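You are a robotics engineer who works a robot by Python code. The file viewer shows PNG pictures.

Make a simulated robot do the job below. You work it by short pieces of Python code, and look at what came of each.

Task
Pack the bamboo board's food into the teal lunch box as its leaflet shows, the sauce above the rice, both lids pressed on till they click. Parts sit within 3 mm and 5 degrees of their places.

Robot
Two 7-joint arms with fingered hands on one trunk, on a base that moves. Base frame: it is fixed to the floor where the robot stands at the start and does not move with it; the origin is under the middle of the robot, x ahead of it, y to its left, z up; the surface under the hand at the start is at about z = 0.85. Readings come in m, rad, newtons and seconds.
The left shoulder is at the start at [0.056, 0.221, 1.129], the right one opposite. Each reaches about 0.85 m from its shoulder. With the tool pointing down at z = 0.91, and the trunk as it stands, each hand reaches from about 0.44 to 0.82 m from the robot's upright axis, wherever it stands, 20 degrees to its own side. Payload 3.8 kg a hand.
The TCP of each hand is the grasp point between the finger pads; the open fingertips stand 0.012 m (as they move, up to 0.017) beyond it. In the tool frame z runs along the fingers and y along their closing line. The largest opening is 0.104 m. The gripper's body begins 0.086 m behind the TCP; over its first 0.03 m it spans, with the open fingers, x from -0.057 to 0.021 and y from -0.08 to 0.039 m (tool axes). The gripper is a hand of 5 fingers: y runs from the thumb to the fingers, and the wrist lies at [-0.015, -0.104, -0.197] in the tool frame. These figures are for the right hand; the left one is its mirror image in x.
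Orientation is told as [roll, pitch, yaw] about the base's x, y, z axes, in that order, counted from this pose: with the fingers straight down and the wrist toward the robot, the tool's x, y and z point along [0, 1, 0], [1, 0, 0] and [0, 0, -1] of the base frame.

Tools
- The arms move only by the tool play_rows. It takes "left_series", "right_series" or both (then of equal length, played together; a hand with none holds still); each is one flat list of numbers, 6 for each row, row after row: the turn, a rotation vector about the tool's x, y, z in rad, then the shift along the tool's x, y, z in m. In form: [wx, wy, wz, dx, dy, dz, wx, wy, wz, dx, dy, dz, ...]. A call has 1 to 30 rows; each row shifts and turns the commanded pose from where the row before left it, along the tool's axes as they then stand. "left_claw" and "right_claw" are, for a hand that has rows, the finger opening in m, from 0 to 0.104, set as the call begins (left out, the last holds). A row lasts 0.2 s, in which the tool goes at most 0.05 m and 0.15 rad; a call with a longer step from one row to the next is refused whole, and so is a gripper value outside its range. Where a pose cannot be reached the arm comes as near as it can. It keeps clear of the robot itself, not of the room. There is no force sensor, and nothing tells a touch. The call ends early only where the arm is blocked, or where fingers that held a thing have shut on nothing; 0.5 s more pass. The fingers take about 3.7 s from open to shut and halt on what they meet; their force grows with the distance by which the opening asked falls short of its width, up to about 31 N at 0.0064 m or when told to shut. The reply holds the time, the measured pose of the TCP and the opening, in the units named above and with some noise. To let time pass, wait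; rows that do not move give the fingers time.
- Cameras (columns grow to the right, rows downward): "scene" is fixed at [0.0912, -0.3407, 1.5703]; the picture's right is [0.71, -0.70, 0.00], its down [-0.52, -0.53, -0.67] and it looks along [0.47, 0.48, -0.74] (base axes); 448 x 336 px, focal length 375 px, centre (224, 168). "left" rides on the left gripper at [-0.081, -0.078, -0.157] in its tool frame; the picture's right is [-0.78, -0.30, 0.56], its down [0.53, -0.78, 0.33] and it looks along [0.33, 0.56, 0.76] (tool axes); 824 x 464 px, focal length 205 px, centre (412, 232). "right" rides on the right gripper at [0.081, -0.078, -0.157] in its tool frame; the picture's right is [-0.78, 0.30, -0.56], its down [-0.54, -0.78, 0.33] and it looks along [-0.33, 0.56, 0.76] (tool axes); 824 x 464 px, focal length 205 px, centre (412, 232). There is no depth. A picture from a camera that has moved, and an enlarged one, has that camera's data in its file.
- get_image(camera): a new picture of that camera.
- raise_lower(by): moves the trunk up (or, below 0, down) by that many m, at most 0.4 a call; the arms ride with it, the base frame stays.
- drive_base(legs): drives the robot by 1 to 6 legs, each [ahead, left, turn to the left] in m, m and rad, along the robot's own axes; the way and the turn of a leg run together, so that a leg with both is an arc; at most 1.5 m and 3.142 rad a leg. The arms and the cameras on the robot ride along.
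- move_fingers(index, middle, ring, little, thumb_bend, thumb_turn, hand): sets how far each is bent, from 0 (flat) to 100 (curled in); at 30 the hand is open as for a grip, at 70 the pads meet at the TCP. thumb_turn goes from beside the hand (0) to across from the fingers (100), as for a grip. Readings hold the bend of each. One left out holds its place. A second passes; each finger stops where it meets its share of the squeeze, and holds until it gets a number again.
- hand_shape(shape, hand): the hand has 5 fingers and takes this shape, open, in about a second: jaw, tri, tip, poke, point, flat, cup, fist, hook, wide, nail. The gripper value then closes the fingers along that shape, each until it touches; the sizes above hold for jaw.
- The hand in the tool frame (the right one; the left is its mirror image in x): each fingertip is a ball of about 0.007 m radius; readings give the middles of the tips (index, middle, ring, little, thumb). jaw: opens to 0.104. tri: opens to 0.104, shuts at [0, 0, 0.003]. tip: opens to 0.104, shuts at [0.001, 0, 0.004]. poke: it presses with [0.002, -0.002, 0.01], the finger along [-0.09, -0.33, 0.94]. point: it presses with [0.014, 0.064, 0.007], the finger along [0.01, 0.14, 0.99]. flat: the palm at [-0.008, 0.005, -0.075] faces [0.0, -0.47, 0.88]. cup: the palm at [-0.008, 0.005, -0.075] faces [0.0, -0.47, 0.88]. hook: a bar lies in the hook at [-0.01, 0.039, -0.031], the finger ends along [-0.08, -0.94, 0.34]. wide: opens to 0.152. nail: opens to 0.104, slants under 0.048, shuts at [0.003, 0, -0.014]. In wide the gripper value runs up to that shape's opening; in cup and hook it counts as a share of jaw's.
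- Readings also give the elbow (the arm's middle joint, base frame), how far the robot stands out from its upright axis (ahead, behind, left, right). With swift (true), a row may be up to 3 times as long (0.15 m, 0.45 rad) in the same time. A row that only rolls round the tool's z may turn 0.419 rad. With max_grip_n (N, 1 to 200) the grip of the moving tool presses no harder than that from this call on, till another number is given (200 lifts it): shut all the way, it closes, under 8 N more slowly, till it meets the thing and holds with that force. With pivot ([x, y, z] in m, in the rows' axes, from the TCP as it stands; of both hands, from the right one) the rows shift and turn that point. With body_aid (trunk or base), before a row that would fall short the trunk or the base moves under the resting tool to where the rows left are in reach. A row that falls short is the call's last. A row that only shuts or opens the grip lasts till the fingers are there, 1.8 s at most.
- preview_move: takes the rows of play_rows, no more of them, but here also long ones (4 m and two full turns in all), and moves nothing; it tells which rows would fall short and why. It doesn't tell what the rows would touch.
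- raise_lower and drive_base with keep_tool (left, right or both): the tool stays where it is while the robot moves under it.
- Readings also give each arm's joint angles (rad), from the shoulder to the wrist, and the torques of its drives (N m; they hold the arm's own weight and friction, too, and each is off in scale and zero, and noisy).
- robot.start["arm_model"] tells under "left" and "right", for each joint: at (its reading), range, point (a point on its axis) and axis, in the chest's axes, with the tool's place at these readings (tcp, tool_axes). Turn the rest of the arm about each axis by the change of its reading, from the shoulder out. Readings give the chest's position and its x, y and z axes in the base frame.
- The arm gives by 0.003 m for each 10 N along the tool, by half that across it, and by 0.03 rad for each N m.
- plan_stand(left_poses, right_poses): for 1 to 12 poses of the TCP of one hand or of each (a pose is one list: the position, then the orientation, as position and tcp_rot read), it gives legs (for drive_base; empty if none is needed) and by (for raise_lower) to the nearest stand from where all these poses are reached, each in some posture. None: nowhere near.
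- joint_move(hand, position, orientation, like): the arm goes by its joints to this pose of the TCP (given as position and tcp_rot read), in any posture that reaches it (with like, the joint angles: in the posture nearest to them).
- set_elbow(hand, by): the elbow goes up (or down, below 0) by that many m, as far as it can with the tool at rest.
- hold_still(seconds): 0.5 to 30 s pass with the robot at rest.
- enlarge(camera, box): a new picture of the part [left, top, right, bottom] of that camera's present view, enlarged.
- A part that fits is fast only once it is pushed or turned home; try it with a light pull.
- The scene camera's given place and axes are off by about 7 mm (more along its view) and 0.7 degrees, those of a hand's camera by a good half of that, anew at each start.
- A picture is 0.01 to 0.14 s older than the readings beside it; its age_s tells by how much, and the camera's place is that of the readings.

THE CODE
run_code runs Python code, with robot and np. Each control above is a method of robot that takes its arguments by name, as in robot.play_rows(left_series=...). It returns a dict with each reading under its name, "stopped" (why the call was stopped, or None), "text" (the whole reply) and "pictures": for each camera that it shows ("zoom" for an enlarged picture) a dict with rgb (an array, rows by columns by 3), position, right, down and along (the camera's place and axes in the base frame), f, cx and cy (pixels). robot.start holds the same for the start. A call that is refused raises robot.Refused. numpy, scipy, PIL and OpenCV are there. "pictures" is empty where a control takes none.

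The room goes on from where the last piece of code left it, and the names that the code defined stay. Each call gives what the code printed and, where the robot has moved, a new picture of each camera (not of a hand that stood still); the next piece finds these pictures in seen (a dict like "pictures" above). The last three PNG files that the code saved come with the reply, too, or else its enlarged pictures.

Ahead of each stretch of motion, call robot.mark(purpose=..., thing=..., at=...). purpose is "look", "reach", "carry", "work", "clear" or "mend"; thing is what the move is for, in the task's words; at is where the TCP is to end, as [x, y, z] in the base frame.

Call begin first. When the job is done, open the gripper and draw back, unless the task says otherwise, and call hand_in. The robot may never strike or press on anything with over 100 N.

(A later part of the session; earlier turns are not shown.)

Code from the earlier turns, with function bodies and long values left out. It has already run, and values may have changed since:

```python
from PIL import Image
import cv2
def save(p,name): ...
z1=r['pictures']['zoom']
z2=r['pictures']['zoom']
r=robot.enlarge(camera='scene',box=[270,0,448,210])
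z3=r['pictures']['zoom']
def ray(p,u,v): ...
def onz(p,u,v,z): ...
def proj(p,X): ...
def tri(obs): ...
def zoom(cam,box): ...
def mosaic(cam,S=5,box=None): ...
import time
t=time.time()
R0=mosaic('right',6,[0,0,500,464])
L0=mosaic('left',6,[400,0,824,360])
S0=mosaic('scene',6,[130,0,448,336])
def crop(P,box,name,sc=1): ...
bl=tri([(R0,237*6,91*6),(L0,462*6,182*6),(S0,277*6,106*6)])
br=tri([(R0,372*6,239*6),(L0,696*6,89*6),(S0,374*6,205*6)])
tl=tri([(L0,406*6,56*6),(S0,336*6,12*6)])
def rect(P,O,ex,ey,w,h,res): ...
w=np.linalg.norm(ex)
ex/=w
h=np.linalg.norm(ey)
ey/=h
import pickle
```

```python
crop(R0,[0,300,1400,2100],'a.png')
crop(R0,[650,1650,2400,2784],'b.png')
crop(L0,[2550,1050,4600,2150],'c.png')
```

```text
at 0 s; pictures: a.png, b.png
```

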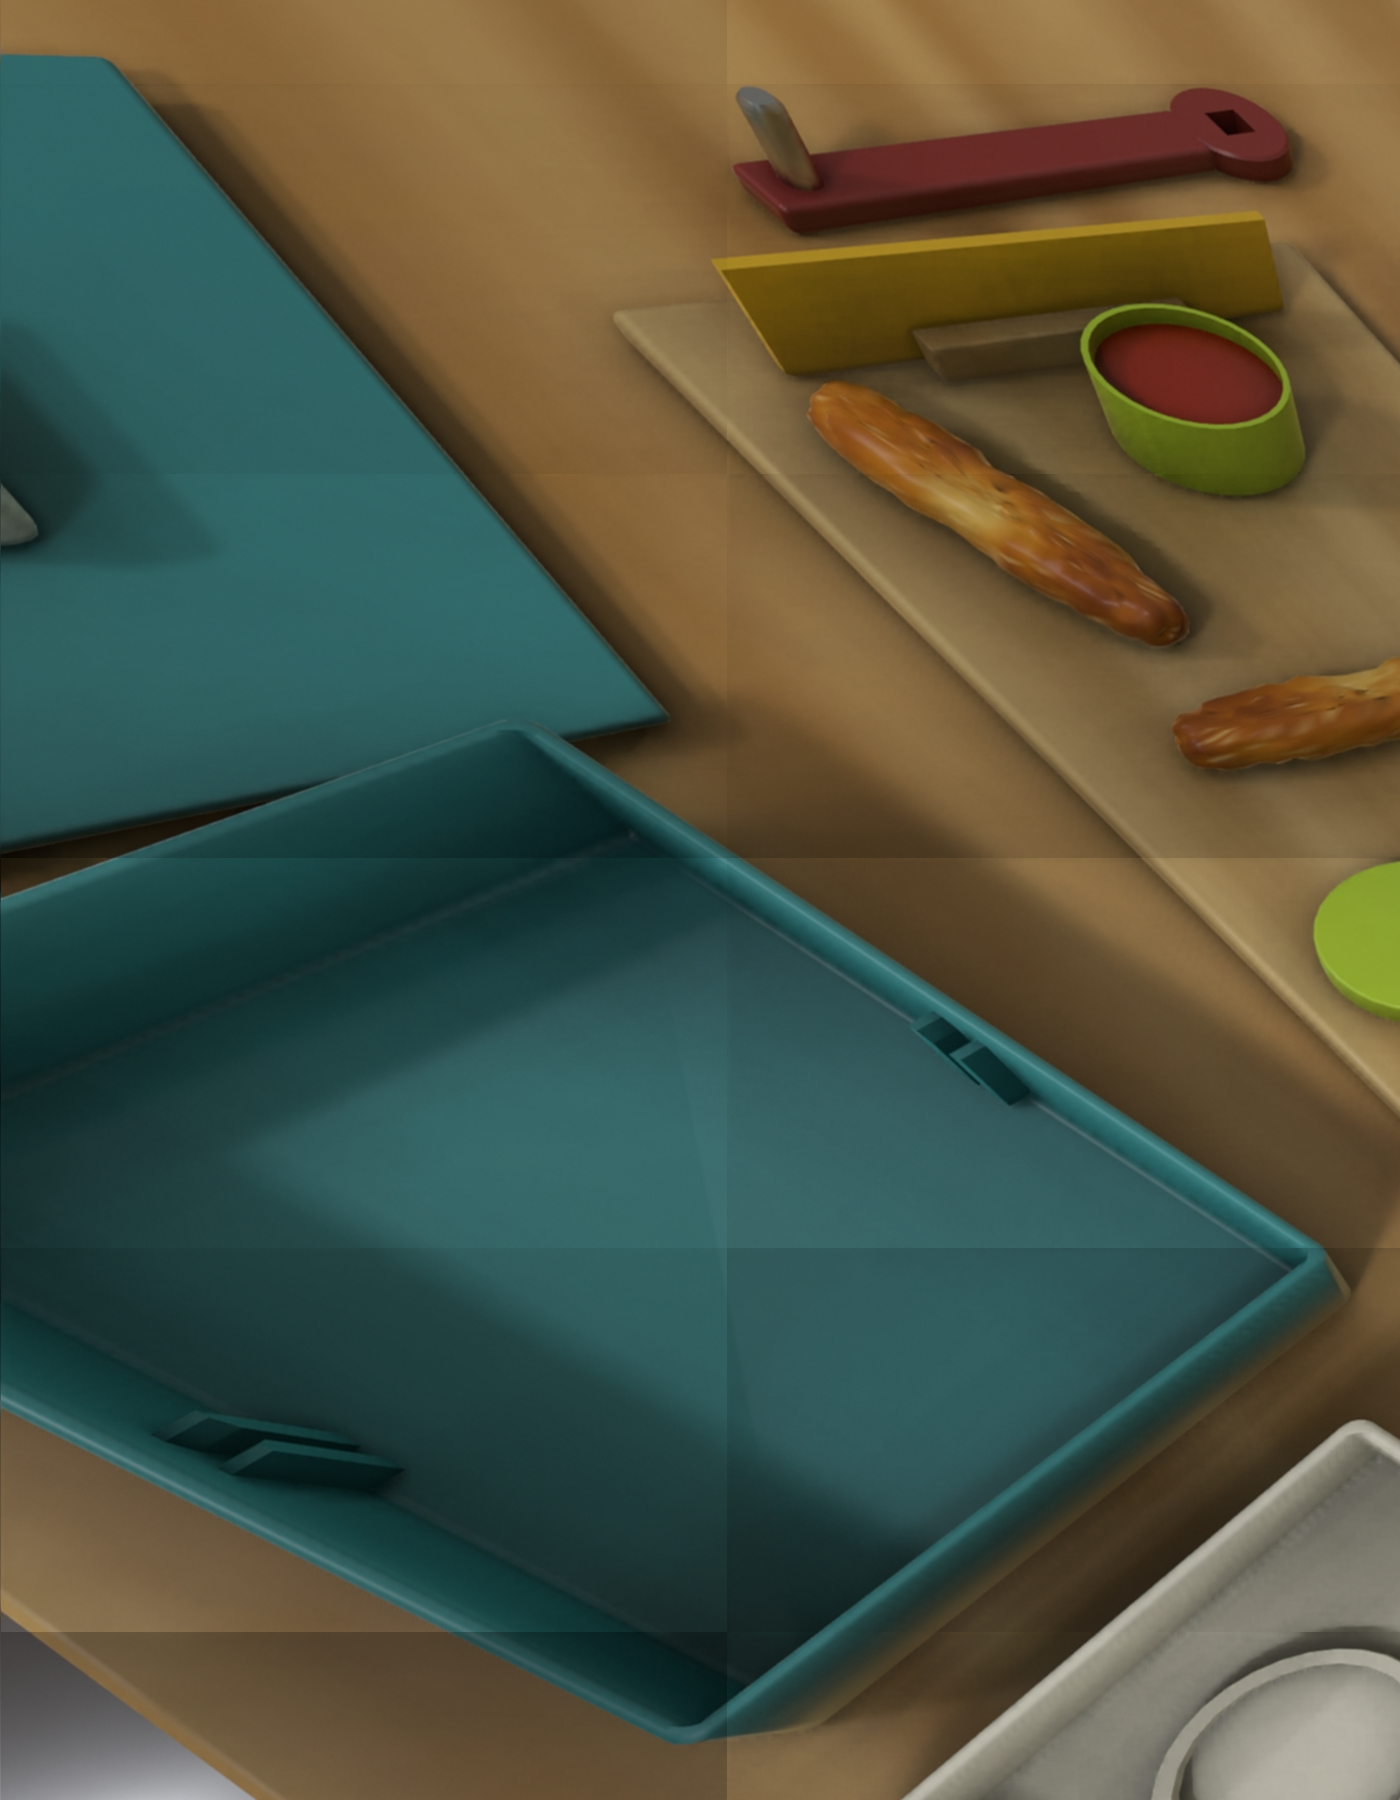

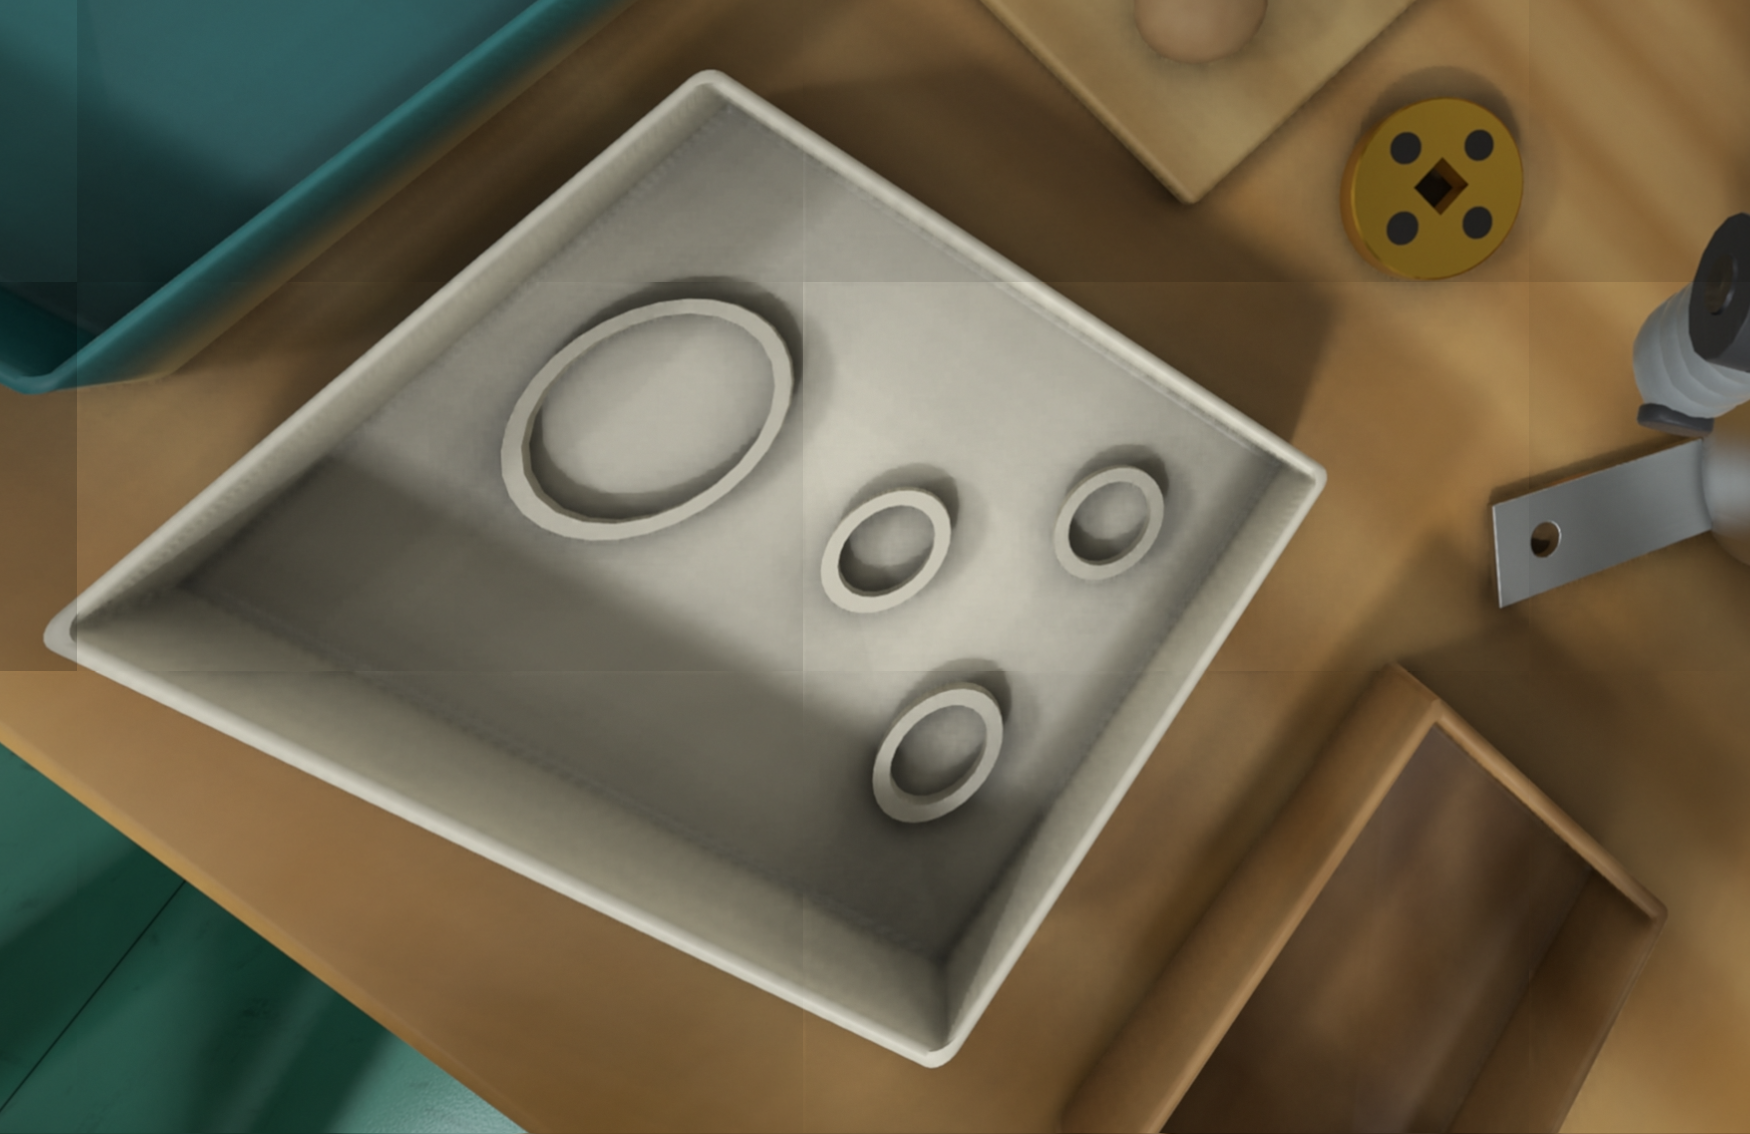

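```python
crop(L0,[2600,1100,4550,2150],'a.png')
crop(R0,[2150,1050,3000,2300],'b.png')
crop(S0,[780,0,1400,450],'c.png',2)
```

```text
at 0 s; pictures: a.png, b.png, c.png
```

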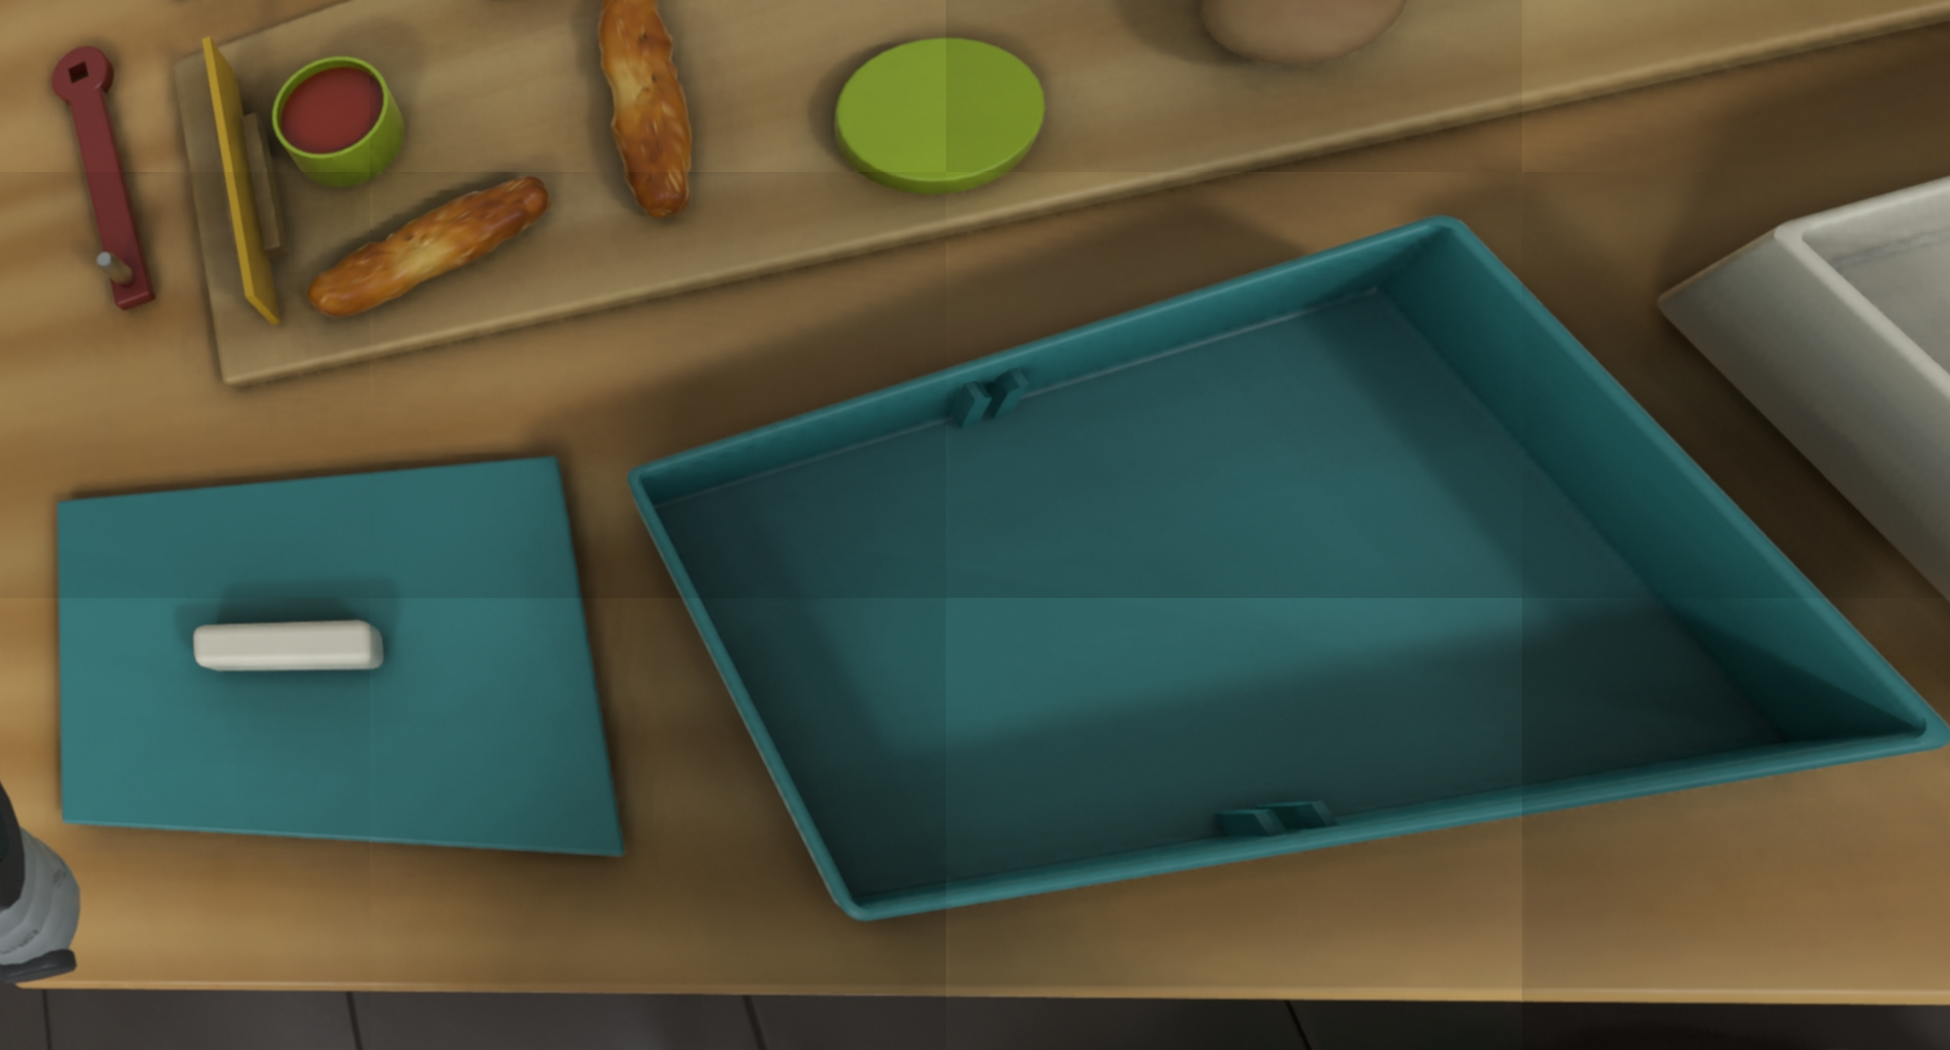

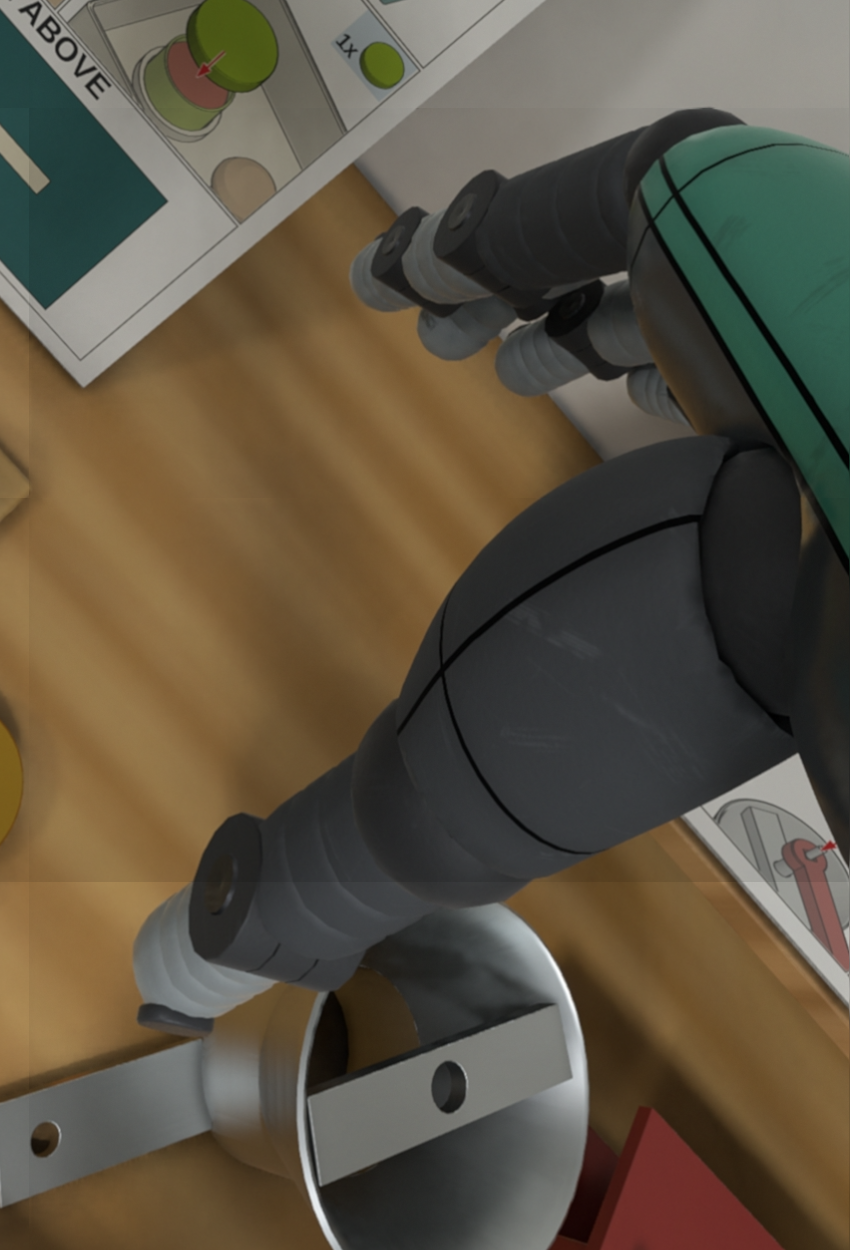

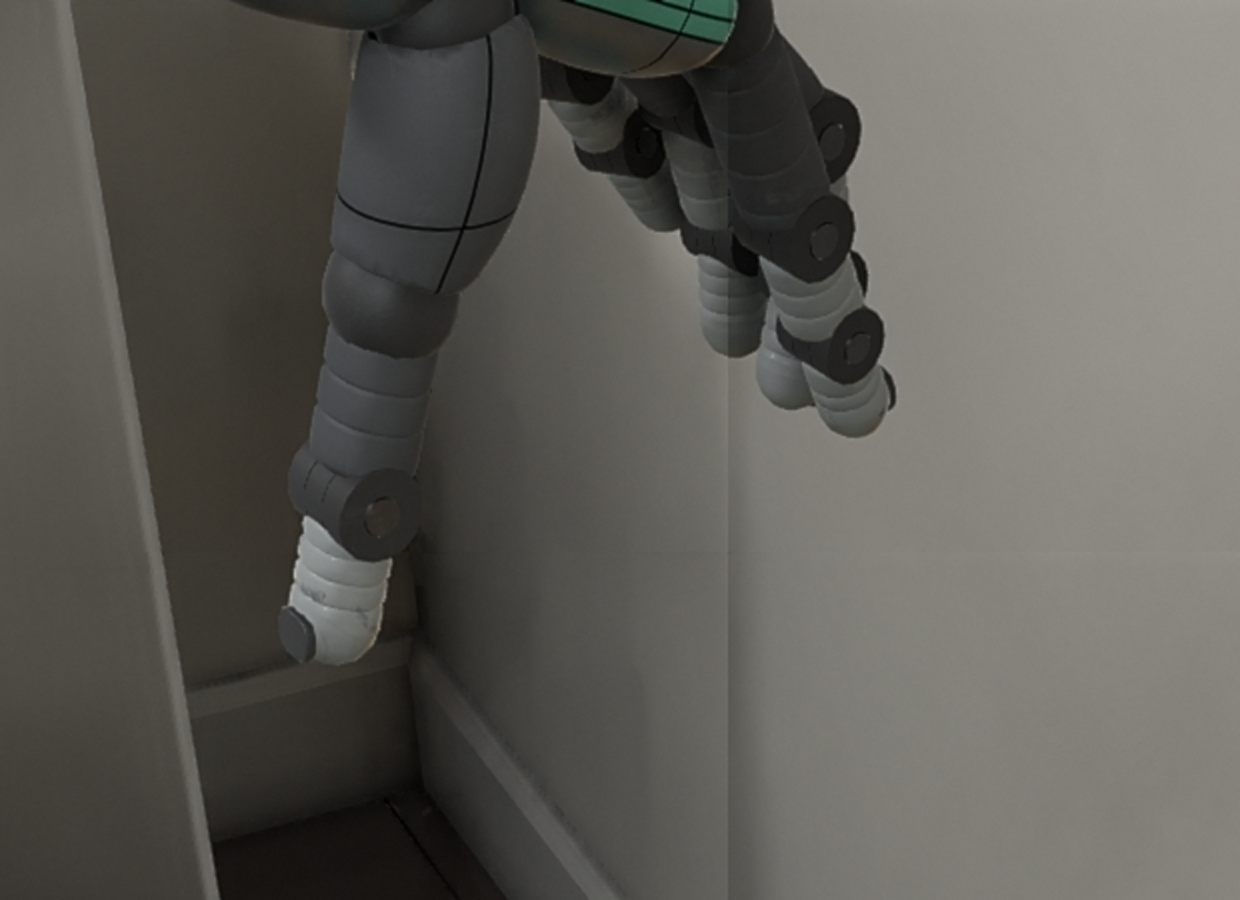

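```python
from scipy.spatial.transform import Rotation as Ro
from scipy.optimize import least_squares
np.set_printoptions(precision=4,suppress=True,linewidth=160)
B0=np.array([[0,1,0],[1,0,0],[0,0,-1.]]).T
def Rt(rpy): return Ro.from_euler('xyz',rpy).as_matrix()@B0
def rpy_of(R): return Ro.from_matrix(R@B0.T).as_euler('xyz')
def pose(r,h): return np.array(r[h+'_position']),Rt(r[h+'_tcp_rot'])
def tips(r,h):
    p,R=pose(r,h); return p+np.array(r[h+'_fingertips'])@R.T
views={'R0':('right',R0),'L0':('left',L0),'S0':('scene',S0)}
OBS=[]
def add(v,off,sc,d):
    for k,(u,w) in d.items(): OBS.append((v,k,off[0]+u/sc,off[1]+w/sc))
add('R0',(500,300),1,dict(crank=(729,123),dTN=(218,265),dTF=(761,216),dBN=(288,374),lfBL=(921,244),lfBR=(1734,1137),inBL=(949,249),inBR=(1730,1109),faTL=(1628,734),faBL=(1510,856),faBR=(1696,1059),cbTL=(1391,430),cbTR=(1495,624),y1=(1555,1498),y2=(1628,1495),y3=(1552,1578),y4=(1627,1572)))
add('R0',(0,300),1,dict(bFL=(520,729),bFR=(1309,1256),bNR=(690,1727),lFL=(106,57),lFR=(668,714)))
add('R0',(650,1650),1,dict(tFL=(712,83),tFR=(1314,479),tNR=(940,1053),tNL=(68,633),hole=(1546,539),st1=(1493,507),st2=(1500,607)))
add('L0',(2550,500),0.8,dict(lfBL=(178,473),lfBR=(1302,24),inBL=(189,458),inBR=(1266,18),faTL=(799,19),faBL=(816,193),faBR=(1171,47),cbTL=(443,173),cbTR=(628,130)))
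add('L0',(2600,1100),1,dict(crank=(78,72),dTF=(207,39),dTN=(250,296),dBN=(279,320),bFL=(638,478),bFR=(1443,224),bNR=(1928,730),bNL=(858,906),lFL=(57,502),lFR=(555,457),lNR=(622,852),lNL=(63,820),tFL=(1801,236)))
add('S0',(800,500),1,dict(crank=(767,91),dTN=(579,191),dTF=(791,128),dBN=(582,248),lfBL=(859,136),lfBR=(1442,733),inBL=(874,134),inBR=(1440,706),faBL=(1234,487),faBR=(1402,655),cbTL=(1155,173),cbTR=(1227,296),y1=(1232,954),y2=(1301,973),y3=(1224,1012),y4=(1294,1031),lFL=(393,164),lNL=(159,221),lNR=(269,472),bFL=(507,390),bFR=(773,649),bNR=(529,792),bNL=(277,505),tFL=(788,736),tFR=(1134,1089),tNR=(864,1286),tNL=(536,886),hole=(1344,1324),st1=(1294,1275),st2=(1293,1356)))
KN=[]
tl_=tips(robot.start,'left');tr_=tips(robot.start,'right')
for i,(u,v) in {4:(338,622),0:(853,403),1:(790,376),2:(733,325)}.items(): KN.append(('S0',tl_[i],780+u/2,v/2,5))
KN.append(('S0',tr_[4],800+1302,500+545,8))
for i,(u,v) in {4:(180,965),0:(385,277),1:(453,325),2:(531,362)}.items(): KN.append(('R0',tr_[i],2150+u,1050+v,12))
for k in KN: print(k[0],proj(views[k[0]][1],k[1]),k[2:4])
print(proj(L0,tl_))
CAL={'scene':np.zeros(6),'left':np.zeros(6),'right':np.zeros(6)}
def corr(P,c):
    Q=dict(P);A=np.stack([P['right'],P['down'],P['along']],1)
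    U,_,Vt=np.linalg.svd(A);A=U@Vt
    Q['position']=P['position']+A@c[3:6];A=A@Ro.from_rotvec(c[:3]).as_matrix()
    Q['right'],Q['down'],Q['along']=A.T
    return Q
PTS={};VC={}
LEVEL=[['bFL','bFR','bNR','bNL'],['lFL','lFR','lNR','lNL'],['tFL','tFR','tNR','tNL'],['dTN','dTF'],['lfBL','lfBR'],['inBL','inBR'],['y1','y2','y3','y4']]
def BA(verbose=True):
    names=sorted({o[1] for o in OBS if sum(q[1]==o[1] for q in OBS)>1})
    vn=list(views)
    X0=[tri([(corr(views[o[0]][1],CAL[views[o[0]][0]]),o[2],o[3]) for o in OBS if o[1]==n])[0] for n in names]
    cams=['scene','left','right']
    x0=np.concatenate([CAL[c] for c in cams]+[np.zeros(6*len(vn))]+X0)
    ix={n:i for i,n in enumerate(names)}
    ob={v:[o for o in OBS if o[0]==v and o[1] in ix] for v in vn}
    def unpack(x):
        return dict(zip(cams,x[:18].reshape(3,6))),dict(zip(vn,x[18:18+6*len(vn)].reshape(-1,6))),x[18+6*len(vn):].reshape(-1,3)
    def f(x,rep=False):
        C,V,X=unpack(x);res=[]
        for v in vn:
            cam,P=views[v];Q=corr(P,C[cam]+V[v])
            if ob[v]:
                e=proj(Q,X[[ix[o[1]] for o in ob[v]]])-np.array([o[2:4] for o in ob[v]])
                res.append(e.ravel()/1.5)
                if rep: print(v,'rms',np.sqrt((e**2).mean()).round(2),[(o[1],ee.round(1)) for o,ee in zip(ob[v],e) if np.abs(ee).max()>3])
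            for k in KN:
                if k[0]==v:
                    e=proj(Q,k[1])-np.array(k[2:4]);res.append(e/k[4])
                    if rep: print('  known',e.round(1))
            res.append(V[v]/(np.array([.0012]*3+[.0004]*3) if cam!='scene' else 1e-5))
        res.append(C['scene']/np.array([.008]*3+[.005,.005,.008]))
        for c in cams[1:]: res.append(C[c]/np.array([.005]*3+[.003,.003,.004]))
        for g in LEVEL:
            z=X[[ix[n] for n in g if n in ix],2]
            if len(z): res.append((z-z.mean())/0.0004)
        return np.concatenate(res)
    s=least_squares(f,x0,x_scale=0.001,loss='soft_l1',f_scale=2)
    C,V,X=unpack(s.x)
    if verbose: f(s.x,True)
    CAL.update(C);VC.update(V);PTS.update(dict(zip(names,X)))
    cov=np.linalg.inv(s.jac.T@s.jac);sd=np.sqrt(np.diag(cov))
    for i,c in enumerate(cams): print(c,C[c],sd[6*i:6*i+6])
    print('pt sd',sd[-3:])
def cv_(v): return corr(views[v][1],CAL[views[v][0]]+VC.get(v,0))
BA()
for k,v in PTS.items(): print(k,v)
crop(L0,[2000,1000,2800,2200],'a.png')
```

```text
S0 [974.4519 307.9413] (949.0, 311.0)
S0 [1229.9451  196.8737] (1206.5, 201.5)
S0 [1202.4493  183.3936] (1175.0, 188.0)
S0 [1174.8803  157.9651] (1146.5, 162.5)
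S0 [2107.7913 1043.3581] (2102, 1045)
R0 [2303.3572 2017.0651] (2330, 2015)
R0 [2515.1481 1317.6094] (2535, 1327)
R0 [2583.5942 1370.4983] (2603, 1375)
R0 [2666.1392 1406.5604] (2681, 1412)
[[2405.2999 1327.002 ]
 [2341.1636 1373.9564]
 [2260.9642 1410.2723]
 [2128.8574 1436.5665]
 [2616.5235 2029.741 ]]
R0 rms 0.64 []
  known [ 2.4 -2.9]
  known [-5.4  4. ]
  known [-6.6  7.2]
  known [-3.8  4.9]
L0 rms 0.71 []
S0 rms 0.84 [('dTN', array([1. , 3.3]))]
  known [-2.2 -1. ]
  known [-2.2 -2.3]
  known [ 1.5 -2.2]
  known [ 2.  -2.2]
  known [-5.2  1. ]
scene [ 0.0068  0.0125  0.004  -0.0025  0.0026  0.0082] [0.0022 0.0027 0.0024 0.0023 0.002  0.0031]
left [-0.0025  0.0052 -0.0016 -0.003   0.0017 -0.0024] [0.003  0.0029 0.0026 0.0019 0.0013 0.0018]
right [ 0.0072 -0.0026  0.0051 -0.0023 -0.0005 -0.0054] [0.0029 0.0028 0.0024 0.0011 0.001  0.0014]
pt sd [0.0016 0.0015 0.0035]
bFL [0.5699 0.1498 0.8957]
bFR [ 0.5413 -0.0218  0.8959]
bNL [0.4574 0.1681 0.8958]
bNR [ 0.4287 -0.0031  0.8961]
cbTL [0.843  0.0177 0.9313]
cbTR [ 0.8127 -0.0432  0.9164]
crank [0.8422 0.2358 0.8604]
dBN [0.6842 0.2163 0.8632]
dTF [0.791  0.1808 0.8949]
dTN [0.6844 0.2179 0.8949]
faBL [ 0.7673 -0.0896  0.8659]
faBR [ 0.7357 -0.1876  0.8659]
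faTL [ 0.8008 -0.1009  0.9245]
hole [ 0.4857 -0.3149  0.8566]
inBL [0.8513 0.1733 0.8625]
inBR [ 0.7269 -0.2101  0.8623]
lFL [0.6673 0.3285 0.8597]
lFR [0.5949 0.1639 0.8596]
lNL [0.5584 0.3759 0.8597]
lNR [0.4862 0.2119 0.8598]
lfBL [0.8509 0.1825 0.857 ]
lfBR [ 0.7202 -0.217   0.8568]
st1 [ 0.4887 -0.2945  0.856 ]
st2 [ 0.4656 -0.3088  0.8557]
tFL [ 0.511  -0.0561  0.9014]
tFR [ 0.4805 -0.2265  0.9016]
tNL [ 0.3986 -0.0361  0.902 ]
tNR [ 0.3681 -0.2066  0.9017]
y1 [ 0.5696 -0.2157  0.8674]
y2 [ 0.5802 -0.2373  0.8674]
y3 [ 0.548  -0.2265  0.8674]
y4 [ 0.5587 -0.2479  0.8674]
at 0 s; pictures: a.png
```

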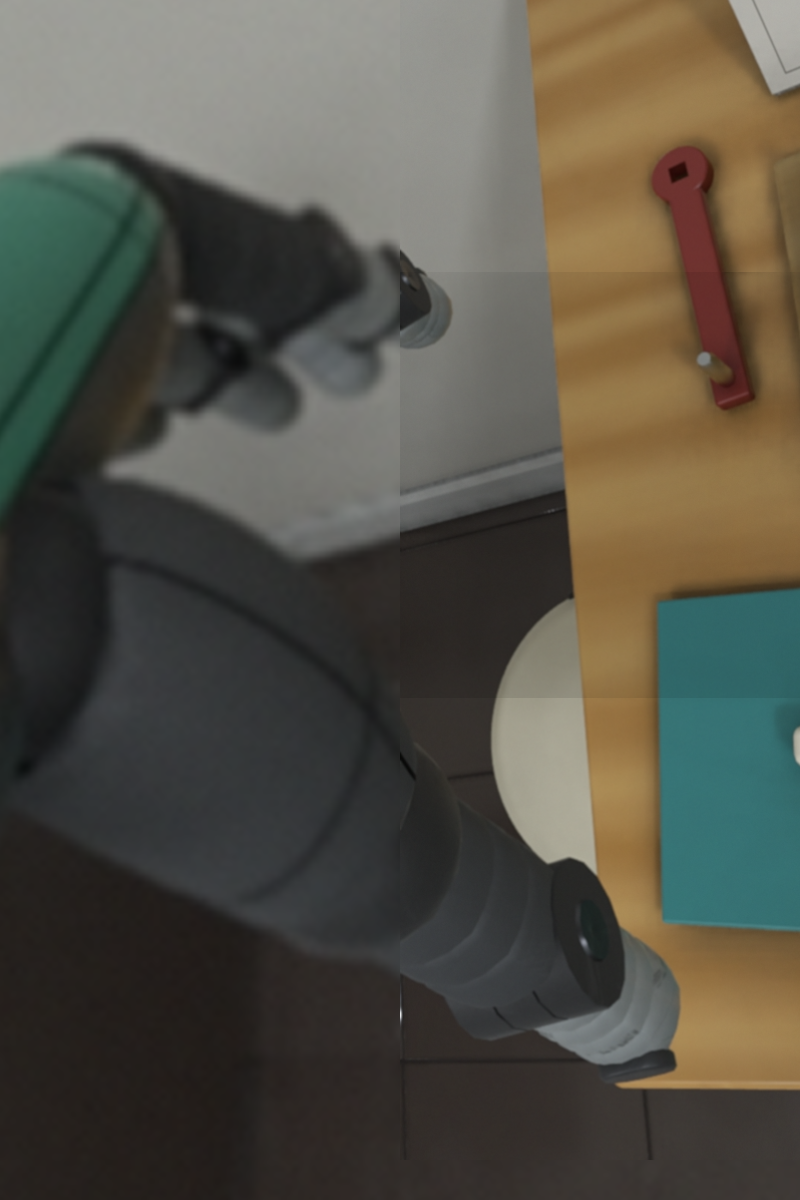

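```python
for i,(u,v) in {4:(630,1012),0:(418,312),1:(345,362),2:(264,396)}.items(): KN.append(('L0',tl_[i],2000+u,1000+v,12))
BA()
def top(P,cx,cy,z,w,h,res=0.00025,yaw=0,grid=0.01,gain=1,name=None,lab=True):
    # picture: up = +x (turned by yaw), left = +y
    ax=np.array([np.cos(yaw),np.sin(yaw),0]);ay=np.array([-np.sin(yaw),np.cos(yaw),0])
    O=np.array([cx,cy,z])+ax*h/2+ay*w/2
    im=rect(P,O,-ay,-ax,w,h,res)
    if gain!=1: im=np.clip(im.astype(float)*gain,0,255).astype(np.uint8)
    im=np.ascontiguousarray(im)
    if grid:
        ov=im.copy()
        x0,y0=(cx,cy) if yaw==0 else (0,0)
        for k in range(int(np.ceil((x0-h/2)/grid)),int(np.floor((x0+h/2)/grid))+1):
            v=int(round((x0+h/2-k*grid)/res));cv2.line(ov,(0,v),(im.shape[1],v),(255,255,255),1)
        for k in range(int(np.ceil((y0-w/2)/grid)),int(np.floor((y0+w/2)/grid))+1):
            u=int(round((y0+w/2-k*grid)/res));cv2.line(ov,(u,0),(u,im.shape[0]),(255,255,255),1)
        im=cv2.addWeighted(im,0.75,ov,0.25,0)
        for k in range(int(np.ceil((x0-h/2)/grid)),int(np.floor((x0+h/2)/grid))+1):
            v=int(round((x0+h/2-k*grid)/res));cv2.putText(im,'%d'%round(k*grid*1000),(2,v-2),0,0.4,(255,255,0),1)
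        for k in range(int(np.ceil((y0-w/2)/grid)),int(np.floor((y0+w/2)/grid))+1):
            u=int(round((y0+w/2-k*grid)/res));cv2.putText(im,'%d'%round(k*grid*1000),(u+2,12),0,0.4,(0,255,255),1)
    if name: Image.fromarray(im).save(name)
    return im
top(cv_('R0'),0.62,0.05,0.872,0.7,0.56,0.0004,grid=0.02,name='a.png',gain=1.3)
top(cv_('L0'),0.62,0.05,0.872,0.7,0.56,0.0004,grid=0.02,name='b.png',gain=1.3)
for k,v in PTS.items(): print(k,v)
```

```text
R0 rms 0.64 []
  known [ 2.7 -2. ]
  known [-5.1  4. ]
  known [-6.2  7.2]
  known [-3.3  5. ]
L0 rms 0.71 []
  known [-1.6 -6.9]
  known [-3.3  3.5]
  known [5.6 0.2]
  known [6.6 2.2]
S0 rms 0.84 [('dTN', array([1. , 3.3]))]
  known [-2.9 -1.4]
  known [-2.8 -2.8]
  known [ 0.9 -2.7]
  known [ 1.4 -2.7]
  known [-5.2  0.9]
scene [ 0.0067  0.0127  0.0041 -0.0025  0.0025  0.0085] [0.0022 0.0026 0.0023 0.0022 0.0019 0.0025]
left [-0.0024  0.0055 -0.0015 -0.0028  0.0016 -0.002 ] [0.003  0.0028 0.0023 0.0011 0.0011 0.0014]
right [ 0.007  -0.0026  0.0051 -0.0023 -0.0005 -0.0052] [0.0028 0.0028 0.0022 0.001  0.001  0.0013]
pt sd [0.0014 0.0014 0.0028]
bFL [0.57   0.1497 0.8956]
bFR [ 0.5414 -0.0219  0.8959]
bNL [0.4576 0.168  0.8957]
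bNR [ 0.4289 -0.0032  0.8961]
cbTL [0.8429 0.0176 0.9312]
cbTR [ 0.8126 -0.0433  0.9163]
crank [0.8421 0.2355 0.8604]
dBN [0.6843 0.216  0.8632]
dTF [0.791  0.1806 0.8948]
dTN [0.6845 0.2176 0.8948]
faBL [ 0.7673 -0.0897  0.8659]
faBR [ 0.7357 -0.1877  0.8659]
faTL [ 0.8007 -0.101   0.9244]
hole [ 0.4857 -0.3149  0.8566]
inBL [0.8512 0.1731 0.8625]
inBR [ 0.7269 -0.2101  0.8623]
lFL [0.6674 0.3282 0.8597]
lFR [0.595  0.1637 0.8595]
lNL [0.5585 0.3755 0.8597]
lNR [0.4864 0.2118 0.8598]
lfBL [0.8508 0.1822 0.857 ]
lfBR [ 0.7202 -0.217   0.8568]
st1 [ 0.4887 -0.2945  0.856 ]
st2 [ 0.4656 -0.3088  0.8557]
tFL [ 0.5111 -0.0561  0.9014]
tFR [ 0.4806 -0.2265  0.9016]
tNL [ 0.3987 -0.0361  0.9019]
tNR [ 0.3682 -0.2065  0.9017]
y1 [ 0.5696 -0.2157  0.8674]
y2 [ 0.5802 -0.2373  0.8674]
y3 [ 0.548  -0.2265  0.8673]
y4 [ 0.5588 -0.2479  0.8674]
at 0 s; pictures: a.png, b.png
```

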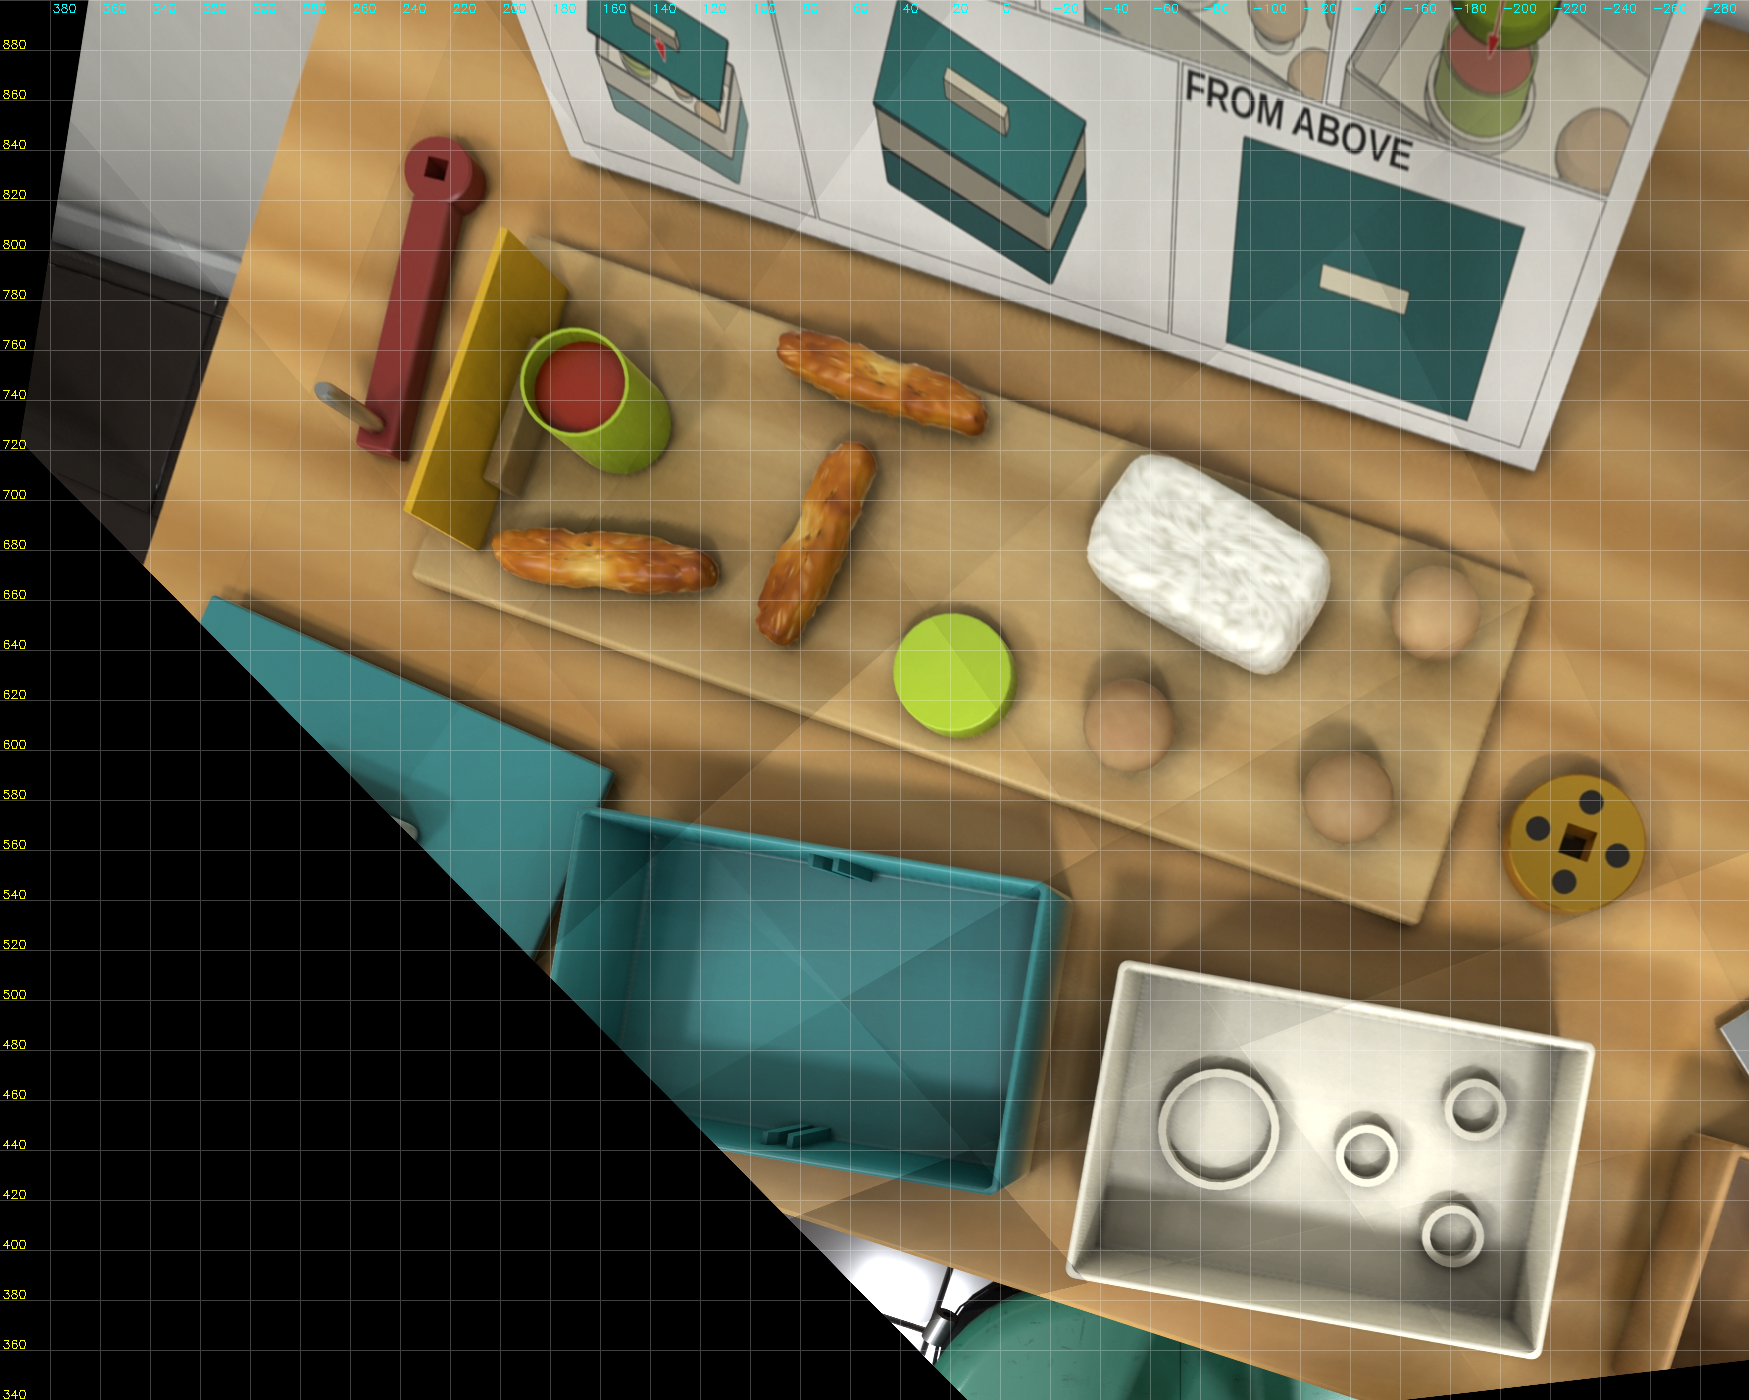

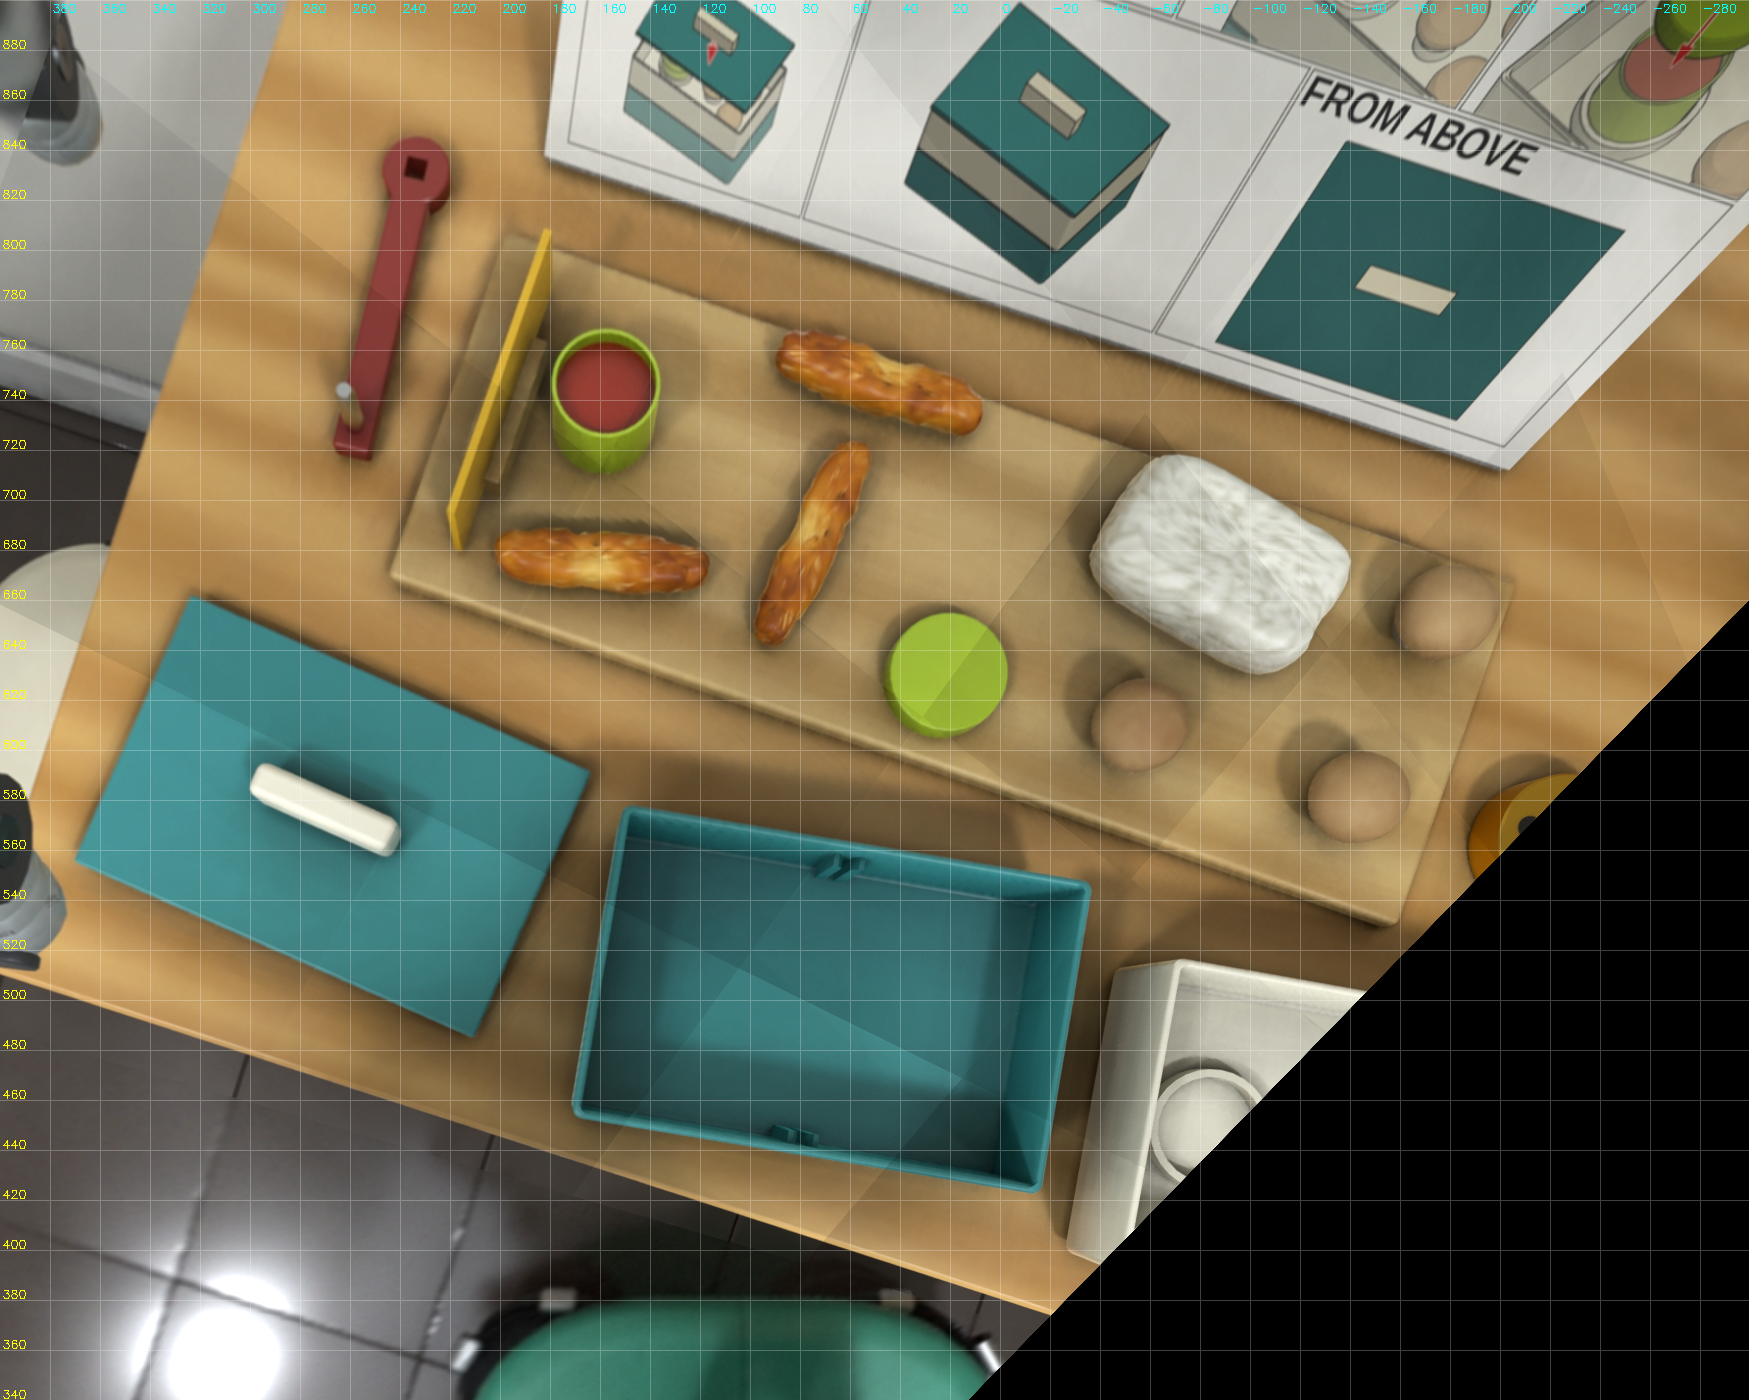

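```python
lp=np.array([PTS[k] for k in ['lfBL','lfBR','inBL','inBR','faTL','faBL','faBR','cbTL','cbTR']])
n=np.linalg.svd(lp-lp.mean(0))[2][2]
LX=PTS['inBR']-PTS['inBL'];LW=np.linalg.norm(LX);LX/=LW
LY=np.cross(n,LX);LY*=-np.sign(LY[2]);LY/=np.linalg.norm(LY)
print(LW,LX,LY,n)
LO=PTS['inBL']-LY*0.27
def panel(P,x,y,w,h,res=0.0001): return rect(P,LO+LX*x+LY*y,LX,LY,w,h,res)
def g(im,k): return np.clip(im*float(k),0,255).astype(np.uint8)
Image.fromarray(g(panel(cv_('R0'),0.2,0.01,0.105,0.09,0.00007),1.4)).save('a.png')
Image.fromarray(g(panel(cv_('R0'),0.2+LW/4,0.01,0.105,0.09,0.00007),1.4)).save('b.png')
Image.fromarray(g(panel(cv_('R0'),0.0,0.095,0.105,0.09,0.00007),1.4)).save('c.png')
```

```text
0.4028342333511912 [-0.3086 -0.9512 -0.0006] [-0.4801  0.1563 -0.8632] [-0.8208  0.2672  0.5049]
at 0 s; pictures: a.png, b.png, c.png
```

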